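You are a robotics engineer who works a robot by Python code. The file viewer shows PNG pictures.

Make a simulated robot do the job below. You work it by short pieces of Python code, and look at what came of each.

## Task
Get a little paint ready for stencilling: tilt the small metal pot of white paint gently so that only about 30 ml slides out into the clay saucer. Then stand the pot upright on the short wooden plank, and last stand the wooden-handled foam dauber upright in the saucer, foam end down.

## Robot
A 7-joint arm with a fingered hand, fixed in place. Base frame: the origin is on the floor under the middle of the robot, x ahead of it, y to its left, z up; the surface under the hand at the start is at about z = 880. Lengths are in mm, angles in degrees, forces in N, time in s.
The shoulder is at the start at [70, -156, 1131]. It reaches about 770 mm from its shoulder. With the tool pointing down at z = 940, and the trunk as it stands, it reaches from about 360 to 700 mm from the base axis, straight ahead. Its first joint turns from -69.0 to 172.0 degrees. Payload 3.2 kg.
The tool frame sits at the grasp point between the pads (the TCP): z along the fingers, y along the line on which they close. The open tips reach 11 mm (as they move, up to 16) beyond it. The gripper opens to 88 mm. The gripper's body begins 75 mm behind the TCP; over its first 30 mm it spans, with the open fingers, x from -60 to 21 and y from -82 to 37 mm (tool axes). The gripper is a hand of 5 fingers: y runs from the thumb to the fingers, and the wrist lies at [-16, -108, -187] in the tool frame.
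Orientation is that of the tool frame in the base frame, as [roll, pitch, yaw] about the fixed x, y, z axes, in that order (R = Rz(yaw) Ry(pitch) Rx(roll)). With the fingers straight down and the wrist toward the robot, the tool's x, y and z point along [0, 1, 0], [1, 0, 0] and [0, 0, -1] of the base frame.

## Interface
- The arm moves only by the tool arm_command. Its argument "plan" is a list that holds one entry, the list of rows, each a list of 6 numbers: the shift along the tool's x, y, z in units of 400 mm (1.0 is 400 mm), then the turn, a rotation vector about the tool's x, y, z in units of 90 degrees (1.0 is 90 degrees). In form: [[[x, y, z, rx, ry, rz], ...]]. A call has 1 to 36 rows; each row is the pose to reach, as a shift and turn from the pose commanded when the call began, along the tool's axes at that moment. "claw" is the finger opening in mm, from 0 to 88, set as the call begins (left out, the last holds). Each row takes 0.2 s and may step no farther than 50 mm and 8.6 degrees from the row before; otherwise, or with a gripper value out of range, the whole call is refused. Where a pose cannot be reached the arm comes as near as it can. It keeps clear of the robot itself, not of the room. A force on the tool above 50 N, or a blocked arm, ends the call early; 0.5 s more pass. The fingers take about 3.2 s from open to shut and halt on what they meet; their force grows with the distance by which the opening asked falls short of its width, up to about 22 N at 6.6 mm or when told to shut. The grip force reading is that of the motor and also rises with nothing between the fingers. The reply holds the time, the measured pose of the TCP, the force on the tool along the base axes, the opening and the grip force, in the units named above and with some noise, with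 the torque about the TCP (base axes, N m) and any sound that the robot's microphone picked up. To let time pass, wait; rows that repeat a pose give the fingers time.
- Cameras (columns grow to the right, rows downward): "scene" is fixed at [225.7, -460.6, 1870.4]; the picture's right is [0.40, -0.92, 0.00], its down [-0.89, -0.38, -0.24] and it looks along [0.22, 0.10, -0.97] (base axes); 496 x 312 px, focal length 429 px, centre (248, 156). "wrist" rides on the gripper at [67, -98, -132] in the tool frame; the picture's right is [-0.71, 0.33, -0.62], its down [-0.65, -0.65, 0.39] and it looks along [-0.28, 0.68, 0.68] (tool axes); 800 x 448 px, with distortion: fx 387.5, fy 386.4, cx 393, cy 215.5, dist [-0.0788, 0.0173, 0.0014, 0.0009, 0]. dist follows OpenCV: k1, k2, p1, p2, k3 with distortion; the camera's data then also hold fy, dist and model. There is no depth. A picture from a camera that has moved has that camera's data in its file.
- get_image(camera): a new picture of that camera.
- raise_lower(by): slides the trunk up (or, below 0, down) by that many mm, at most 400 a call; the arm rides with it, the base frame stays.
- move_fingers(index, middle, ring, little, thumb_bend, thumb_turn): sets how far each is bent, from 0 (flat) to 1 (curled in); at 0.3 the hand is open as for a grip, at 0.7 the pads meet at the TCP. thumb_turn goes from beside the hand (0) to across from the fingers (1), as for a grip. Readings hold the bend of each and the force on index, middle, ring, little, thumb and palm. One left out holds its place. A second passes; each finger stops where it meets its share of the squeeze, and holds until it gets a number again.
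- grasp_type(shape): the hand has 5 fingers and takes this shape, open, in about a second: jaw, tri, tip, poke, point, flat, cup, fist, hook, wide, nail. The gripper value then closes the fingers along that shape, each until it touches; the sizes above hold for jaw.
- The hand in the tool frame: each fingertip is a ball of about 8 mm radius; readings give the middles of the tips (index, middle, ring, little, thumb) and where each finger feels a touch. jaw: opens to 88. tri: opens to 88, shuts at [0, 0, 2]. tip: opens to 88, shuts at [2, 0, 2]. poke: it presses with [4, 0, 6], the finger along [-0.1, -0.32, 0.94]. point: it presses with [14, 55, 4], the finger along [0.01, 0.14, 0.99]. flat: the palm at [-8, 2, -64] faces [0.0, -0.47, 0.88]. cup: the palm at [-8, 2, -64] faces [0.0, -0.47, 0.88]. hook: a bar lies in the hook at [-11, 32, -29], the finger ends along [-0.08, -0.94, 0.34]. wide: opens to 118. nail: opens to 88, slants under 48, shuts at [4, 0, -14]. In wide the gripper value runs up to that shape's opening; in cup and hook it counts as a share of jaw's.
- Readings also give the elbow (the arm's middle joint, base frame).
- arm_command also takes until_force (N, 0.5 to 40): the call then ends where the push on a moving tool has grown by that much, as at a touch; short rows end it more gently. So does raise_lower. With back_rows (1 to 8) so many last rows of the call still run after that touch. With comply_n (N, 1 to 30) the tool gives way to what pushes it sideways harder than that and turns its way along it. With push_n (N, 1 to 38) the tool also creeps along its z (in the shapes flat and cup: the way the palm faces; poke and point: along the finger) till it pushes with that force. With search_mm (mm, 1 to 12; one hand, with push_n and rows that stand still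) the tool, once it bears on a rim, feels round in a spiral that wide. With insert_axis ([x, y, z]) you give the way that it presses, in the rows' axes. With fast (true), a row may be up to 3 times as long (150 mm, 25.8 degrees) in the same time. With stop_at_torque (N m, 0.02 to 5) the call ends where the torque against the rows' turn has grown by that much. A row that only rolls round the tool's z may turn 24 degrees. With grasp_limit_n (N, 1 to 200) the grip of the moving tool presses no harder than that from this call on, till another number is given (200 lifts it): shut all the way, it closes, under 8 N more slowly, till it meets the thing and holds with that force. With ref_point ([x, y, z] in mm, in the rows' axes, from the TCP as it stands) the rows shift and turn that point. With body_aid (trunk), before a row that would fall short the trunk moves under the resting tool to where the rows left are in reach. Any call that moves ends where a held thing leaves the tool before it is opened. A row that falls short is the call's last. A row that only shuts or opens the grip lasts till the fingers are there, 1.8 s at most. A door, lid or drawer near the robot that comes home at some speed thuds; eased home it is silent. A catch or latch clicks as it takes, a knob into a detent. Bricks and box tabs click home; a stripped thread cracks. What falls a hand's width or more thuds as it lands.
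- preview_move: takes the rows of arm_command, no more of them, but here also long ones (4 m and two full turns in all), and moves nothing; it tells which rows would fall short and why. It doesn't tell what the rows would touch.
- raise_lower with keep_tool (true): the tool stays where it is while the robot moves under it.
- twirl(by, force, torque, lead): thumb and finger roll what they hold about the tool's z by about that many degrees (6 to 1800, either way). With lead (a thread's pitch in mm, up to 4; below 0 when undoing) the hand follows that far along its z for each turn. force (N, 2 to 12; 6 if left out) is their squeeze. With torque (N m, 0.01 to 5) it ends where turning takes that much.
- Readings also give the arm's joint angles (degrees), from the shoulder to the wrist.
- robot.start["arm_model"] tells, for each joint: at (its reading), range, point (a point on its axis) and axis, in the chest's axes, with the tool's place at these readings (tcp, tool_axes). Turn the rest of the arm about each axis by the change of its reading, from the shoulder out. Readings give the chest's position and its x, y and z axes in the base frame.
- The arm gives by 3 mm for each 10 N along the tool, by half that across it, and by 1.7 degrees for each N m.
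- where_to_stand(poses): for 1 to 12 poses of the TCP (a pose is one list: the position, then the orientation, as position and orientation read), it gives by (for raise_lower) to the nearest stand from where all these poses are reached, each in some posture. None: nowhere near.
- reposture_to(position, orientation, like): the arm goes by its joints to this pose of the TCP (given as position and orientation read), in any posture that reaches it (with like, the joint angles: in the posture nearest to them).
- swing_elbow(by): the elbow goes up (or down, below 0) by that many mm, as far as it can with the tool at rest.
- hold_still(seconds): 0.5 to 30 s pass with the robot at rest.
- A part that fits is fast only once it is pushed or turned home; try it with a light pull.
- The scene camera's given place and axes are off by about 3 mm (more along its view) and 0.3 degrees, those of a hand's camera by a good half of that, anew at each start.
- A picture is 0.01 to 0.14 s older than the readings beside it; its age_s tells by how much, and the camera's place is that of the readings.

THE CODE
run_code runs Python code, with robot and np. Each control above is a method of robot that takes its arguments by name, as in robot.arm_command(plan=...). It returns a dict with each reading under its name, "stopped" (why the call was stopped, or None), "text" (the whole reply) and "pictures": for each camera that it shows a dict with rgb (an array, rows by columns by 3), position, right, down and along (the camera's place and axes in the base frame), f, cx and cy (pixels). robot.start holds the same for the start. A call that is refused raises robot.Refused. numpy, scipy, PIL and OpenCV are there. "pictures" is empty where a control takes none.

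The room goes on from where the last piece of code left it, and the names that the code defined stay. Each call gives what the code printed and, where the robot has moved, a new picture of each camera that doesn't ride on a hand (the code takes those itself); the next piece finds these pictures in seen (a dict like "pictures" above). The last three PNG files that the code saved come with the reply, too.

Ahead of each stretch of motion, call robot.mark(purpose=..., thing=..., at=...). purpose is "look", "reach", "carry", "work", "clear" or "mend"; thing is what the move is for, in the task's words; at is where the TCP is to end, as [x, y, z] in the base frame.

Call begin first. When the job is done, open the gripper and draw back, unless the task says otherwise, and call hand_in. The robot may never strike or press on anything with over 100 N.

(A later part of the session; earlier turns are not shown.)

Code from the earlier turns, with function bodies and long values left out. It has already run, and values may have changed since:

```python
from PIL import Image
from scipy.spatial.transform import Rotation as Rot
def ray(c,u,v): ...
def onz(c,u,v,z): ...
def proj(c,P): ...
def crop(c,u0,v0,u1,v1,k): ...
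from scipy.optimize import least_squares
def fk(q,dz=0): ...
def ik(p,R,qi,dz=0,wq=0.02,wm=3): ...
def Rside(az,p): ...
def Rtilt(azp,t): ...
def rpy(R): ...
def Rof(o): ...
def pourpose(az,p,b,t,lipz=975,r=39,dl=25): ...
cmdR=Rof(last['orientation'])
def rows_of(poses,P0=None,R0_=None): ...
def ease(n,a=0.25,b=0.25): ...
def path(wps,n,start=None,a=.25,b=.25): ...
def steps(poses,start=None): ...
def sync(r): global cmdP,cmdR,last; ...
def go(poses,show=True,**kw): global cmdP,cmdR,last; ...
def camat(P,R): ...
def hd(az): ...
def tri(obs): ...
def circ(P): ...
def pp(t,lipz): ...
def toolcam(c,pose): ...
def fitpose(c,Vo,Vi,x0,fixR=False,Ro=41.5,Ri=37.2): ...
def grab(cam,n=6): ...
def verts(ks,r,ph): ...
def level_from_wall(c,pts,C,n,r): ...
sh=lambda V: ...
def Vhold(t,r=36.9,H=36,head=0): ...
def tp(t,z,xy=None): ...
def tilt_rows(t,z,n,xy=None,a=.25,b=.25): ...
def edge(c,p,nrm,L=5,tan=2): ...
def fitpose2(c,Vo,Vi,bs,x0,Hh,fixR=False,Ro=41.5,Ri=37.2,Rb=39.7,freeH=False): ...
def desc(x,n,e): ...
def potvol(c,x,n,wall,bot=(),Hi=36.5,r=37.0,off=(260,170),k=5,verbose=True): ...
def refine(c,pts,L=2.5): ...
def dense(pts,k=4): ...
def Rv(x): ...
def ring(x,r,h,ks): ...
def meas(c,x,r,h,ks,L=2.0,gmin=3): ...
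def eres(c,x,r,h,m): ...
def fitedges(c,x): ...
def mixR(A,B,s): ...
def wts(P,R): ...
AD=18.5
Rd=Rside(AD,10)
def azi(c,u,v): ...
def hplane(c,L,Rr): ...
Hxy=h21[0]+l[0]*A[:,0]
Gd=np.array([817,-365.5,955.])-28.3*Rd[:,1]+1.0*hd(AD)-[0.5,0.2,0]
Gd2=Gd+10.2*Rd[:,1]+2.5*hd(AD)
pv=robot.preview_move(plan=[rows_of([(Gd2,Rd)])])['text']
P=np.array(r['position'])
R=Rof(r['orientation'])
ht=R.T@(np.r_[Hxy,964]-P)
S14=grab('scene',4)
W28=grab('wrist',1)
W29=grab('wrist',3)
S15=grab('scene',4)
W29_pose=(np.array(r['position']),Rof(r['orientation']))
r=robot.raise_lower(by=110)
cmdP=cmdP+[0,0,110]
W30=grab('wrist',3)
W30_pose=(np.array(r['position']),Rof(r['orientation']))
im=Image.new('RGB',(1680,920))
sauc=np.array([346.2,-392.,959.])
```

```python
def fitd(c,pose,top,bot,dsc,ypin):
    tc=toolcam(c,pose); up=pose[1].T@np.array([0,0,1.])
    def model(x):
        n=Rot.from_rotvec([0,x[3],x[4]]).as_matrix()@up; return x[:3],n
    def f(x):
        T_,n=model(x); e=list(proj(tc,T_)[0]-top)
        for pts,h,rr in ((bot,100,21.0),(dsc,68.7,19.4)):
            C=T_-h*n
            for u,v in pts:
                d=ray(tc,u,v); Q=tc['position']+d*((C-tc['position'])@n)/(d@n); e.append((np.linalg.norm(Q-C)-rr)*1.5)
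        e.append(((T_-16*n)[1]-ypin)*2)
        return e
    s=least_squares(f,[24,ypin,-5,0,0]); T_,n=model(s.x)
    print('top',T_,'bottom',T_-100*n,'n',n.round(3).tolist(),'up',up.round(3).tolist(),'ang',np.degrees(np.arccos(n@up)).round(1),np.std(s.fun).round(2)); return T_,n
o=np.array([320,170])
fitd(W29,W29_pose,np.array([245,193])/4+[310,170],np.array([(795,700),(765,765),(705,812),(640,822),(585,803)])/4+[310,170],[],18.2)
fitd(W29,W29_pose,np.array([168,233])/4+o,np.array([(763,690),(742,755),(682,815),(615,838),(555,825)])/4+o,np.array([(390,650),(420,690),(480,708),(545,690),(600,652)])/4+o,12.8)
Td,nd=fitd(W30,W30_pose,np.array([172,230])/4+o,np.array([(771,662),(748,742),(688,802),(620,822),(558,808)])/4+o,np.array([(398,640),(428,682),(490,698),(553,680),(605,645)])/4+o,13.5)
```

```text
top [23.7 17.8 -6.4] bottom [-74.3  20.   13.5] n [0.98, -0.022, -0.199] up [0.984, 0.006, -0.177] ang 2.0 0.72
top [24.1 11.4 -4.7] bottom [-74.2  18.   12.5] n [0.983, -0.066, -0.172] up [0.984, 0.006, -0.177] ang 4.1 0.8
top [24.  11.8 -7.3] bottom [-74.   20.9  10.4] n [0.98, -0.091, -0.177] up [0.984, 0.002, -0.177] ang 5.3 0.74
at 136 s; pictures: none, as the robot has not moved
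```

```python
nd=np.array([0.983,-0.075,-0.168]); nd/=np.linalg.norm(nd); Bd=np.array([-74.2,20,11.])
Rs=Rside(38,10); v=Rs@nd; axv=np.cross(v,[0,0,1.]); Rs=Rot.from_rotvec(axv/np.linalg.norm(axv)*np.arcsin(np.linalg.norm(axv))).as_matrix()@Rs
Ps=np.array([346.2,-392,884.])-Rs@Bd; print(Ps)
robot.mark(purpose='carry',thing='wooden-handled foam dauber',at=[float(v) for v in Ps])
ps=path([(np.array([560,-358,1038.]),mixR(cmdR,Rs,.5)),(Ps+[30,2,44],Rs),(Ps+[0,0,20],Rs)],24,a=.35,b=.45); print(steps(ps))
pv=robot.preview_move(plan=[rows_of(ps+[(Ps-[0,0,4],Rs)])])['text']; print(pv)
assert pv.startswith('every')
r=go(ps)
W31=grab('wrist',3); S17=grab('scene',4); W31_pose=(np.array(r['position']),Rof(r['orientation']))
crop(W31,320,170,600,448,4).save('a.png')
crop(S17,160,130,330,280,6).save('s.png')
```

```text
[ 338.7 -379.7  960.3]
(np.float64(29.64537053867624), np.float64(1.921984452296364))
every row is in reach
fingertips at the last pose, as now bent (base frame): [[359.0, -399.0, 963.0], [370.0, -417.0, 943.0], [364.0, -422.0, 927.0], [344.0, -432.0, 912.0], [339.0, -379.0, 963.0]]
clock: 142.0
position: [337.2, -381.0, 982.0]
orientation: [-156.5, -79.5, 14.7]
contact_force: [0.0, 0.2, -0.5]
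torque: [0.02, 0.02, 0.0]
opening: 13.6
gripper_force: 3.3
shape: fingers
bend: [0.51, 0.32, 0.3, 0.31, 0.73, 0.99]
finger forces: [4.1, 0.1, 0.0, 0.0, 3.7, 0.0]
fingertips: [[9.1, 26.8, 2.3], [-9.2, 49.2, 4.5], [-27.2, 51.1, -1.2], [-46.1, 46.8, -19.6], [6.0, -1.0, 0.1]]
touch: [[8.9, 21.6, -3.7], -, -, -, [5.4, 6.3, -0.2]]
joint angles: [78.9, 146.6, 67.2, 130.4, 34.1, -23.2, -54.3]
elbow: [-124.2, -314.3, 1152.2]
joints allow a turn about the tool's z of: [30.0, -190.0]
trunk travel left (down, up): [-751.0, 89.0]
chest position: [0.0, -3.0, 1125.1]
chest axes: [[1.0, 0.0, 0.0006], [0.0, 1.0, 0.0019], [-0.0006, -0.0019, 1.0]]
err [-1.5 -1.3  1.7] [-0.1 -0.1 -0.2]
at 142 s; pictures: scene, a.png, s.png
```

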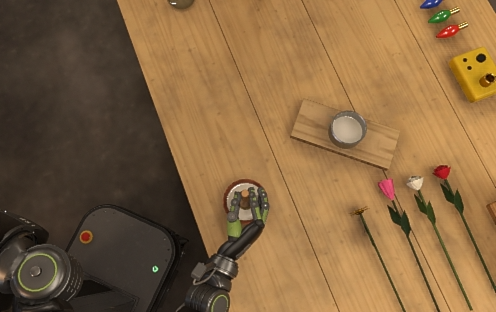

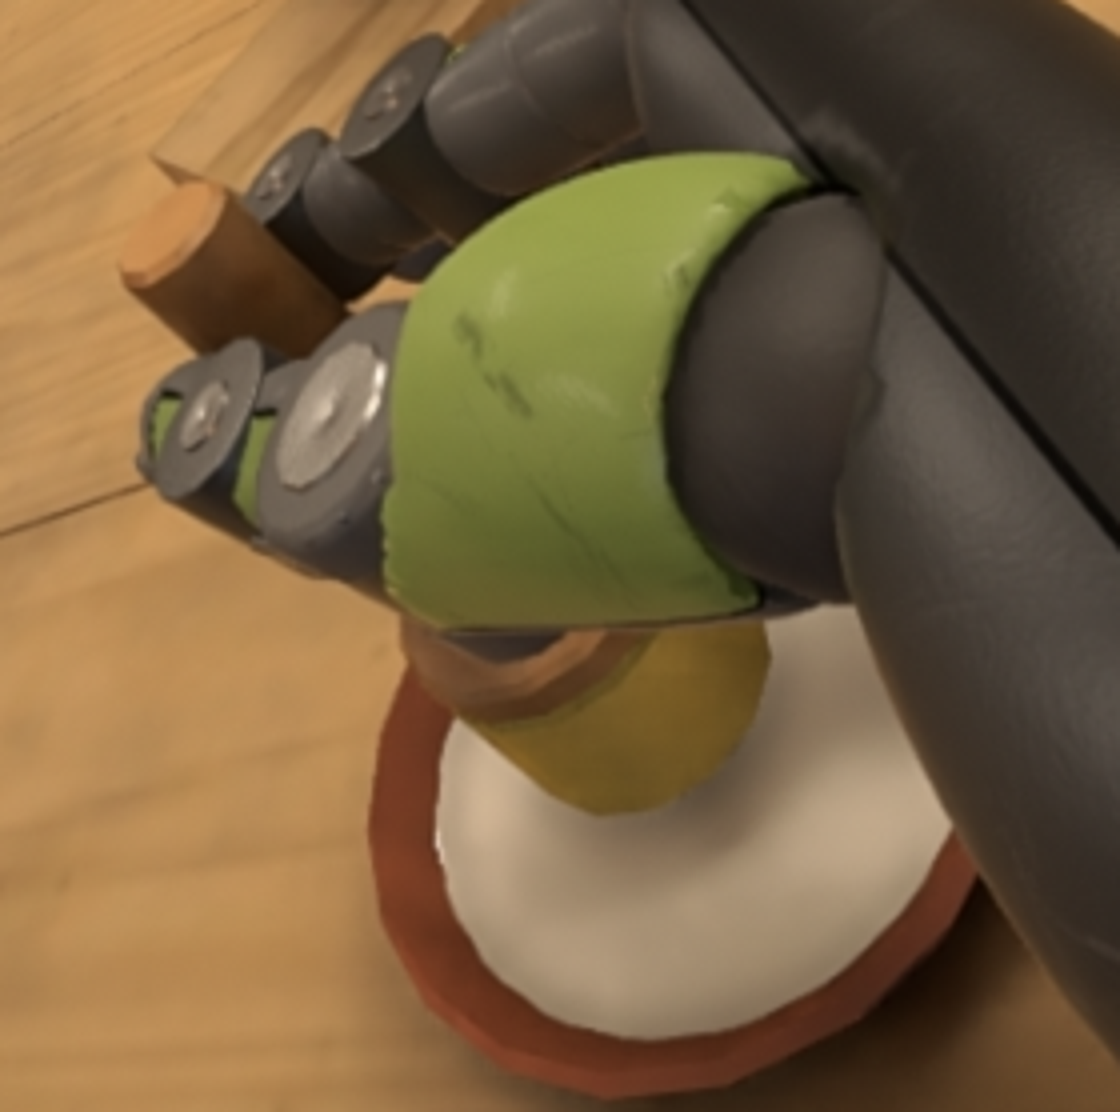

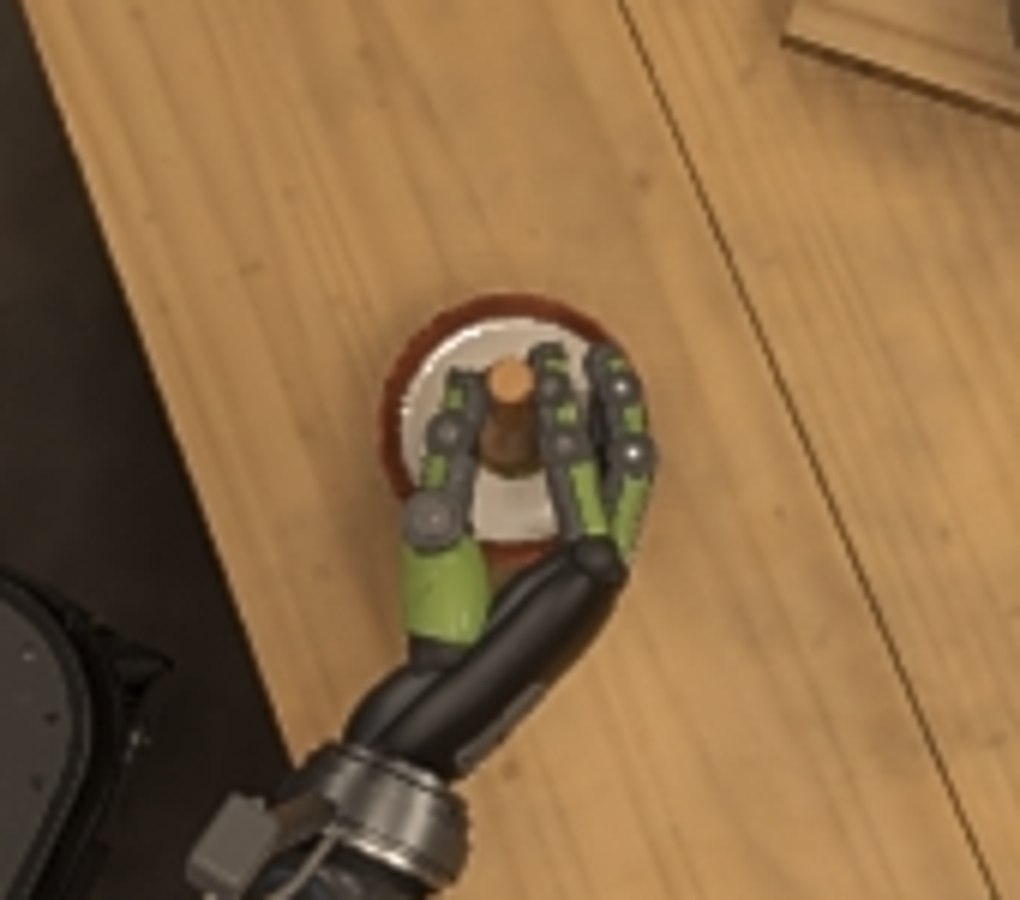

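```python
robot.mark(purpose='carry',thing='wooden-handled foam dauber',at=[float(v) for v in Ps])
ps=[(Ps+[0,0,h],Rs) for h in (17,13,9.5,6.5,4,2,.5,-1,-2.2,-3.4,-4.5)]
r=go(ps,until_force=2.0)
W32=grab('wrist',3); S18=grab('scene',4)
crop(W32,320,170,600,448,4).save('a.png')
crop(S18,200,160,300,250,9).save('s.png')
```

```text
clock: 144.5
position: [338.5, -380.3, 960.8]
orientation: [-157.0, -79.4, 15.2]
contact_force: [0.0, 0.3, 0.9]
torque: [-0.02, -0.02, -0.01]
opening: 13.6
gripper_force: 3.3
shape: fingers
bend: [0.51, 0.32, 0.3, 0.31, 0.73, 0.99]
finger forces: [4.4, 0.1, 0.0, 0.0, 3.8, 0.1]
fingertips: [[9.2, 27.4, 2.9], [-9.2, 49.2, 4.5], [-27.2, 51.1, -1.2], [-46.1, 46.8, -19.6], [5.9, -0.6, -0.1]]
touch: [[8.9, 21.3, -4.1], -, -, -, [6.7, 5.8, 0.0]]
joint angles: [82.4, 145.2, 62.2, 128.2, 33.2, -23.5, -57.1]
elbow: [-118.4, -317.3, 1138.7]
joints allow a turn about the tool's z of: [210.0, -180.0]
trunk travel left (down, up): [-751.0, 89.0]
chest position: [-0.3, -2.8, 1125.1]
chest axes: [[1.0, 0.0, 0.0009], [0.0, 1.0, 0.0018], [-0.0009, -0.0018, 1.0]]
stopped in row 10: the force on the tool changed by as much as was asked; the commanded pose now lies on the row's line, as far along as the tool got
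err [-0.2 -0.6  5. ] [-0.2 -0.1 -0.2]
RESYNC stopped in row 10: the force on the tool changed by as much as was asked; the commanded pose now lies on the row's line, as far along as the tool got
at 144 s; pictures: scene, a.png, s.png
```

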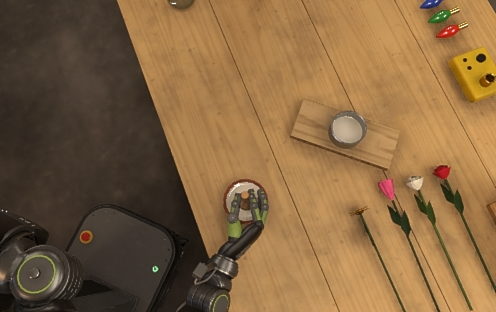

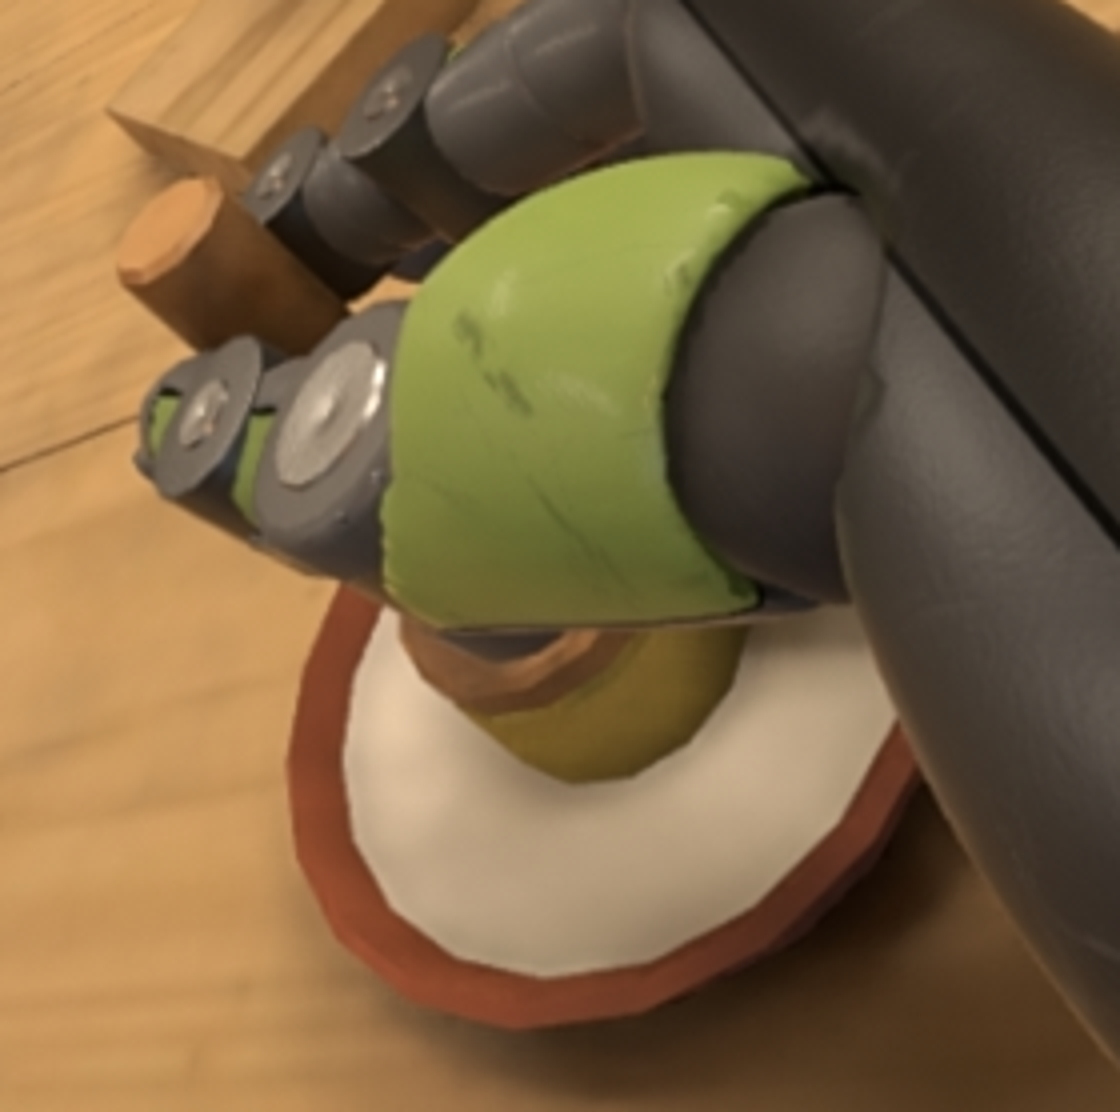

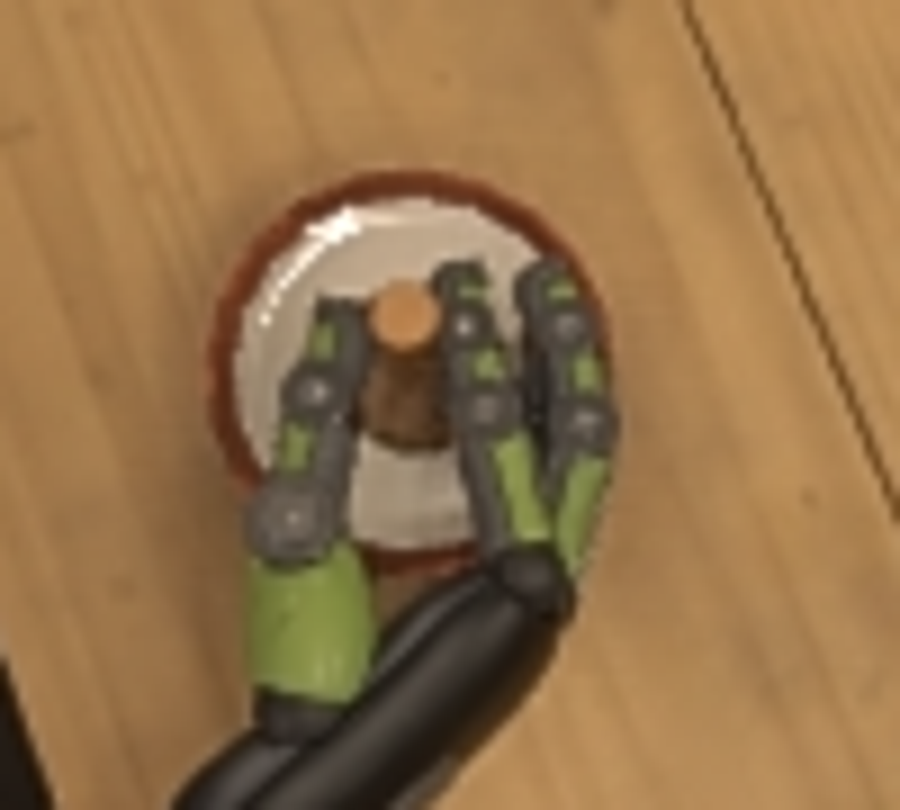

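```python
robot.mark(purpose='clear',thing='wooden-handled foam dauber',at=[338.5,-380.3,1046.])
r=robot.move_fingers(index=0.3,thumb_bend=0.3); print(r['text']); last=r
W33=grab('wrist',3); S19=grab('scene',4)
crop(W33,290,170,570,448,4).save('a.png')
crop(S19,200,160,300,250,9).save('s.png')
for nm,dv in (('up',[0,0,100]),('upback',-60*hd(38)+[0,0,70]),('back',-80*hd(38)+[0,0,25])):
    print(nm,robot.preview_move(plan=[rows_of(path([(cmdP+dv,cmdR)],8))])['text'].split('\n')[0])
```

```text
clock: 145.7
position: [338.7, -380.3, 960.7]
orientation: [-156.5, -79.3, 14.7]
contact_force: [0.0, 0.3, 0.0]
mean force: [-0.12, 0.26, 0.11]
torque: [-0.03, 0.01, -0.05]
opening: 46.5
gripper_force: 0.1
shape: fingers
bend: [0.45, 0.32, 0.3, 0.31, 0.66, 0.99]
finger forces: [0.0, 0.0, 0.0, 0.0, 0.0, 0.0]
fingertips: [[7.9, 35.3, 2.3], [-9.2, 49.2, 4.5], [-27.2, 51.1, -1.2], [-46.1, 46.8, -19.6], [1.2, -26.2, 5.4]]
joint angles: [82.4, 145.2, 62.2, 128.2, 33.3, -23.5, -57.1]
elbow: [-118.4, -317.3, 1138.7]
trunk travel left (down, up): [-751.0, 89.0]
chest position: [-0.1, -2.9, 1125.1]
chest axes: [[1.0, 0.0, 0.0007], [0.0, 1.0, 0.0018], [-0.0007, -0.0018, 1.0]]
up would fall short: row 6, 7, 8 (row 6: joint 2 at its end (1 is at the shoulder); short by 17.0 mm and 0.0 degrees; another posture of the arm reaches the last pose; with body_aid the robot looks for a place from which the rows are in reach)
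upback would fall short: row 7, 8 (row 7: joint 2 at its end (1 is at the shoulder); short by 8.0 mm and 0.0 degrees; another posture of the arm reaches the last pose; with body_aid the robot looks for a place from which the rows are in reach)
back every row is in reach
at 146 s; pictures: scene, a.png, s.png
```

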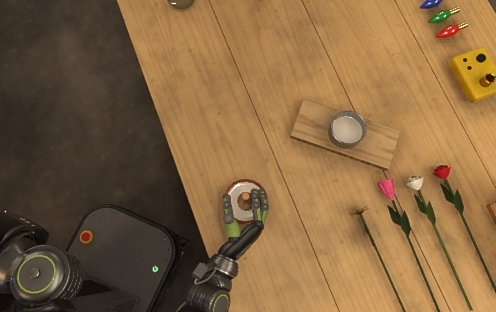

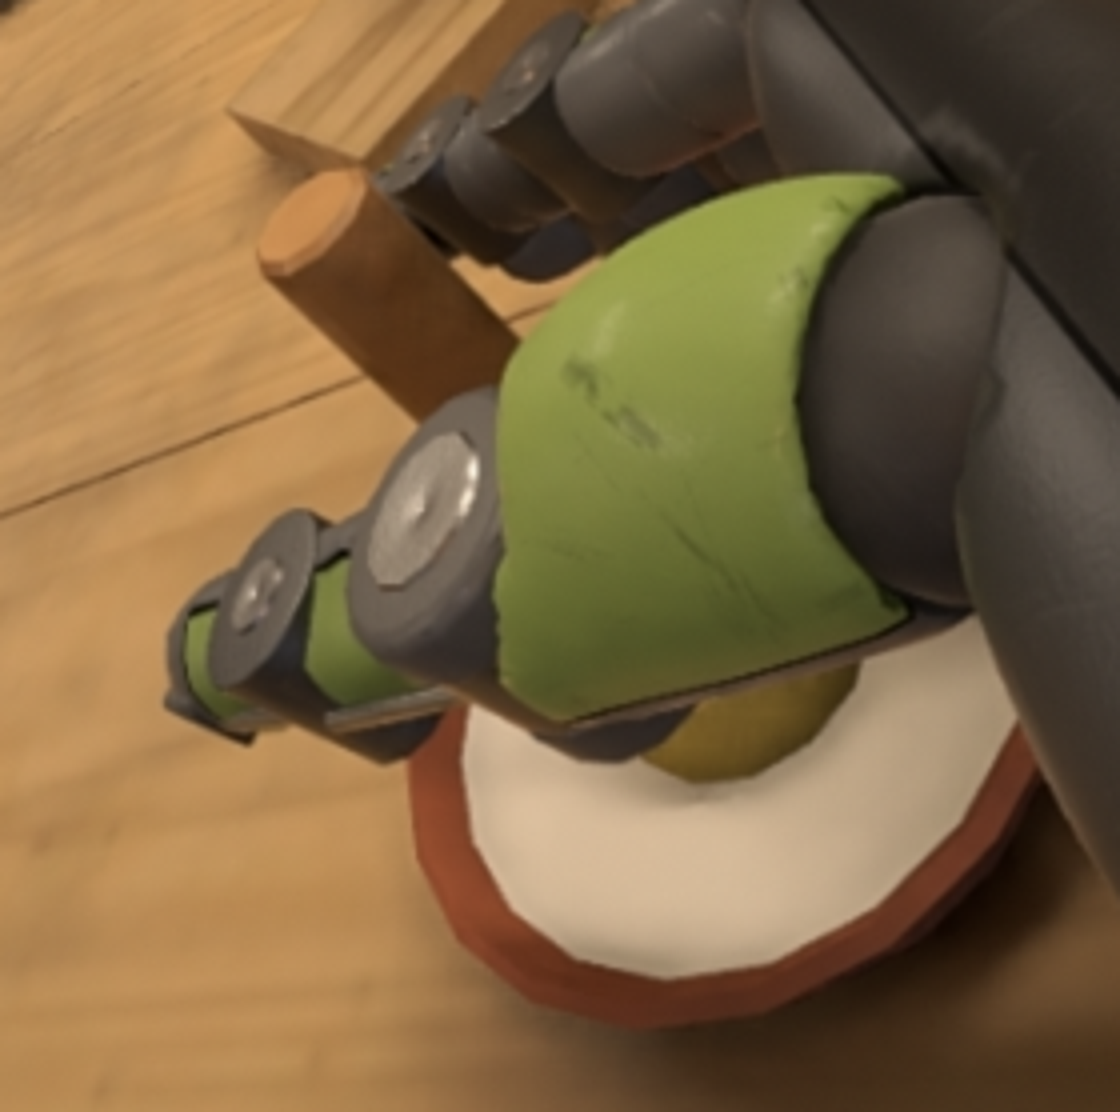

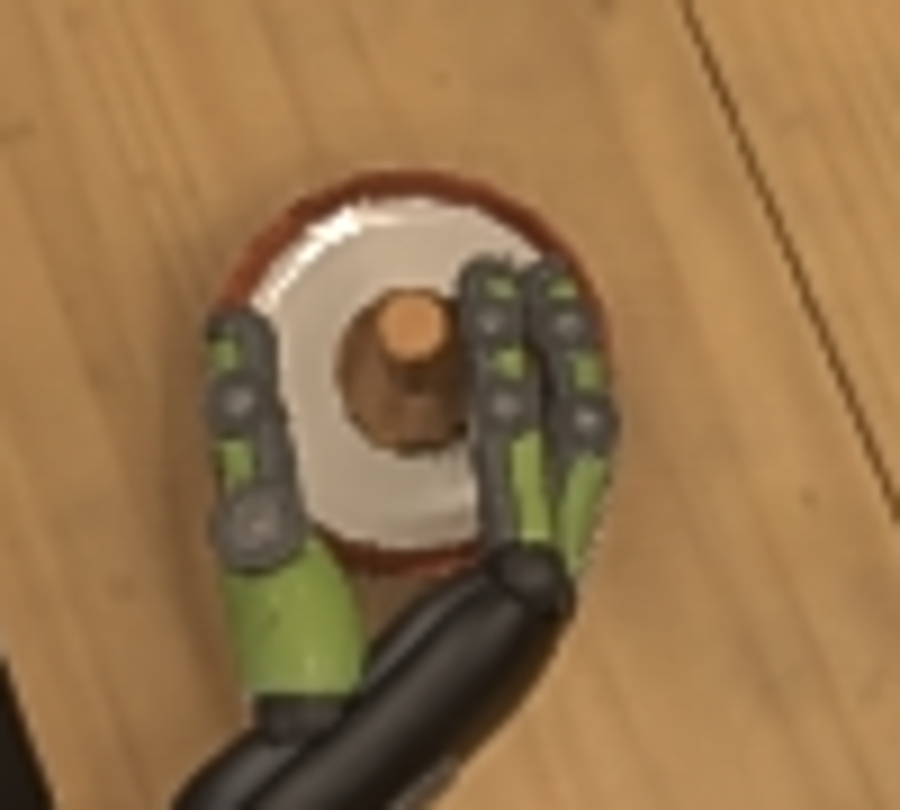

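```python
Pb=cmdP-80*hd(38)+10*cmdR[:,1]+[0,0,25]
robot.mark(purpose='clear',thing='wooden-handled foam dauber',at=[float(v) for v in Pb+[0,0,75]])
ps=path([(Pb,cmdR)],8,a=.5,b=.2)
pv=robot.preview_move(plan=[rows_of(ps)])['text']; assert pv.startswith('every'),pv
r=go(ps,show=False); print(r['position'],r['opening'],r['finger forces'])
r=robot.raise_lower(by=75); print(r['text']); sync(r)
W34=grab('wrist',3); S20=grab('scene',8)
Image.fromarray(W34['rgb']).resize((1600,896),Image.LANCZOS).save('w.png')
Image.fromarray(S20['rgb']).resize((496*3,312*3),Image.LANCZOS).save('s.png')
im=Image.new('RGB',(1600,800)); im.paste(crop(S20,205,160,285,240,10),(0,0)); im.paste(crop(S20,305,90,385,170,10),(800,0)); im.save('a.png')
```

```text
[282.8, -437.9, 985.3] 85.0 [0.1, 0.1, 0.0, 0.1, 0.0, 0.0]
clock: 149.3
position: [281.3, -439.1, 1059.0]
orientation: [-156.6, -79.5, 15.0]
contact_force: [0.4, -0.3, -0.4]
torque: [0.0, 0.03, 0.01]
opening: 86.7
gripper_force: 0.0
shape: fingers
bend: [0.31, 0.32, 0.3, 0.31, 0.31, 0.99]
finger forces: [0.1, 0.1, 0.0, 0.0, 0.0, 0.0]
fingertips: [[7.7, 49.1, -1.0], [-9.2, 49.2, 4.5], [-27.2, 51.1, -1.2], [-46.1, 46.8, -19.6], [-2.2, -51.9, 1.8]]
joint angles: [64.0, 146.8, 69.8, 118.8, 39.3, -42.9, -52.9]
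elbow: [-110.1, -314.7, 1278.7]
trunk travel left (down, up): [-826.0, 14.0]
chest position: [-1.1, -2.2, 1200.9]
chest axes: [[1.0, 0.0, 0.0008], [0.0, 1.0, 0.0022], [-0.0008, -0.0022, 1.0]]
at 149 s; pictures: scene, w.png, s.png, a.png
```

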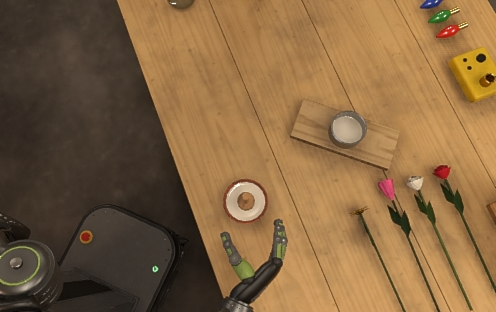

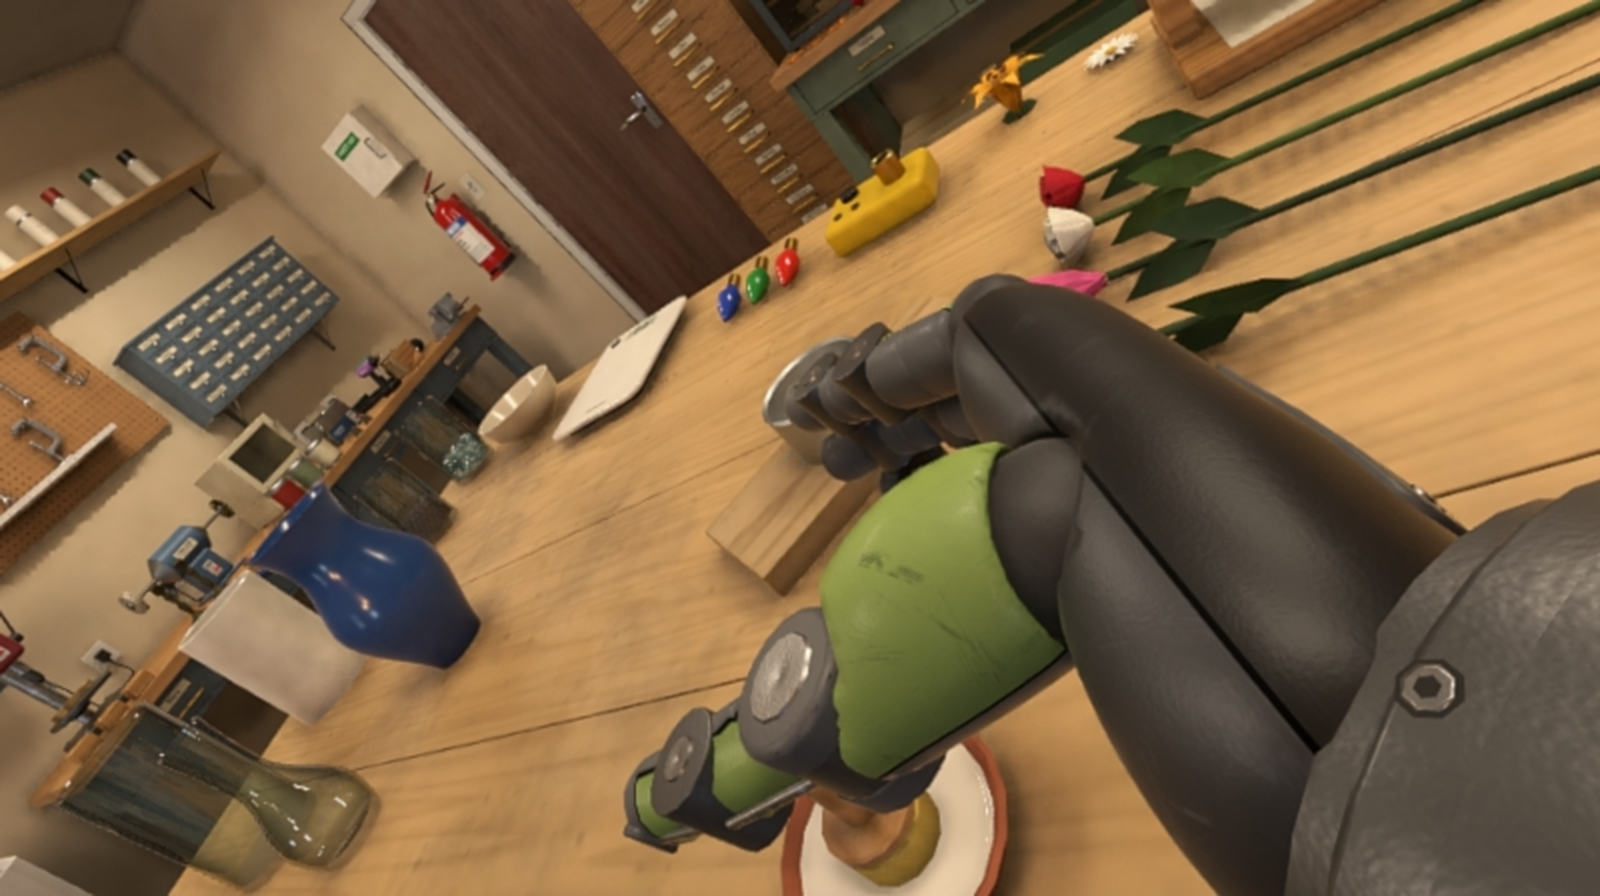

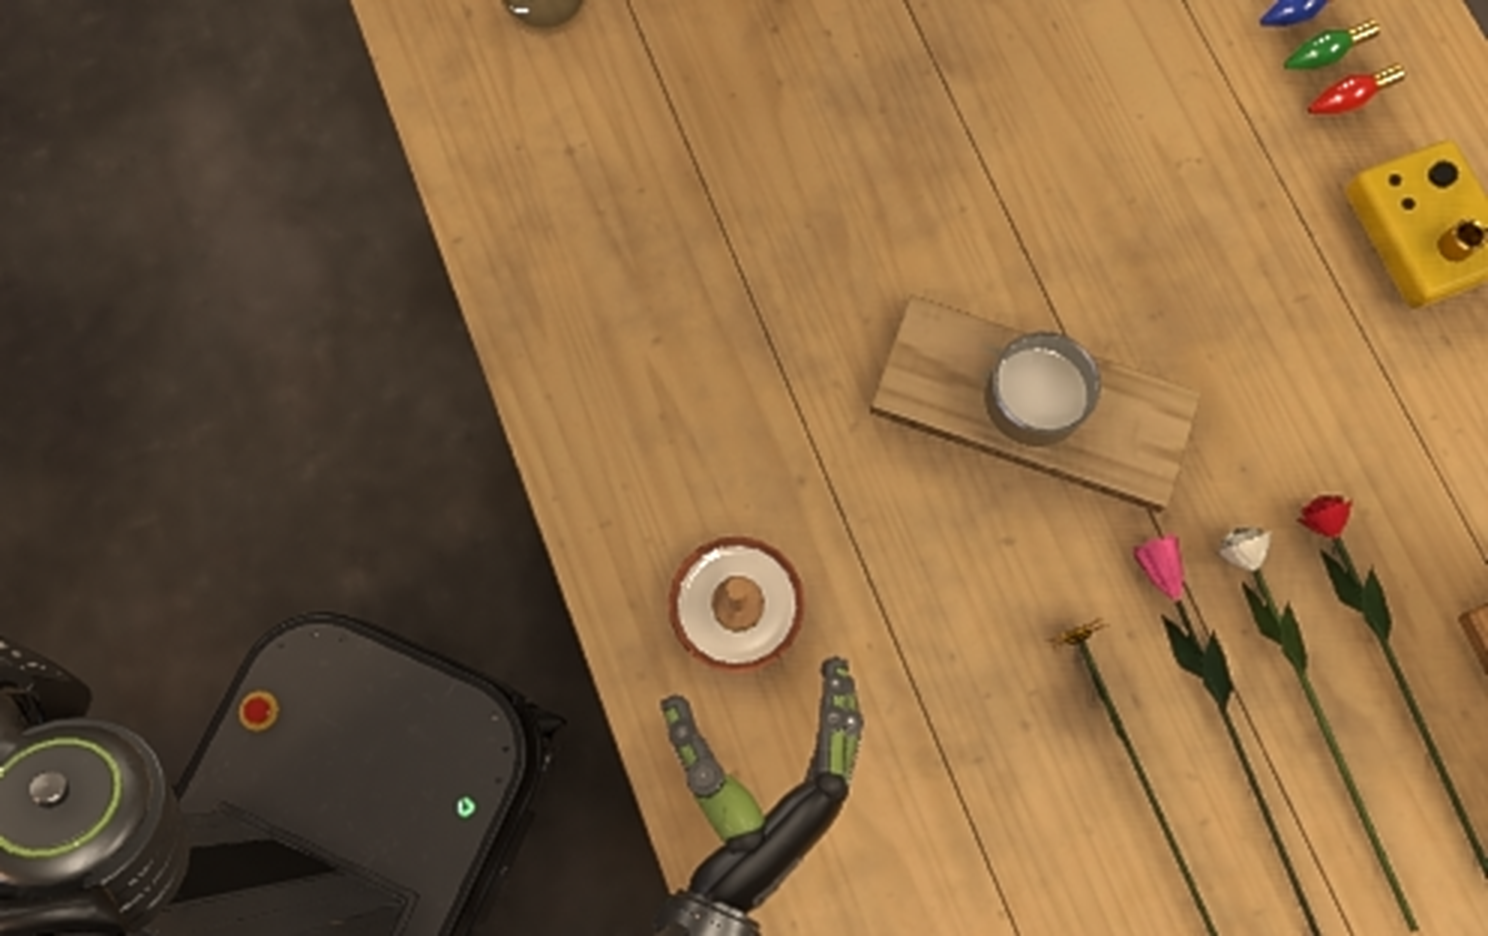

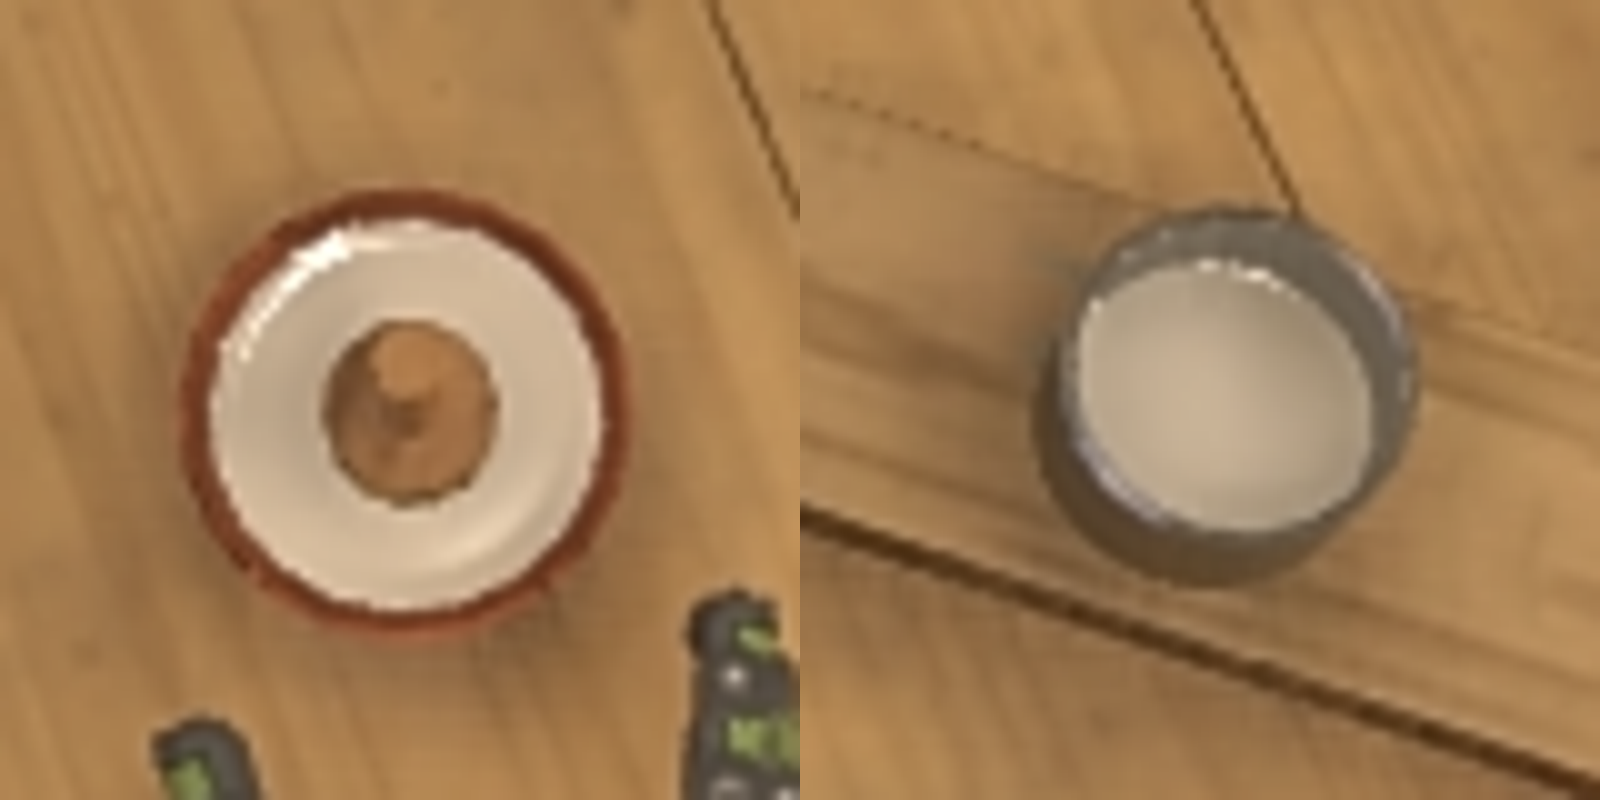

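Request:
hand_in()

```text
Handed in.
```

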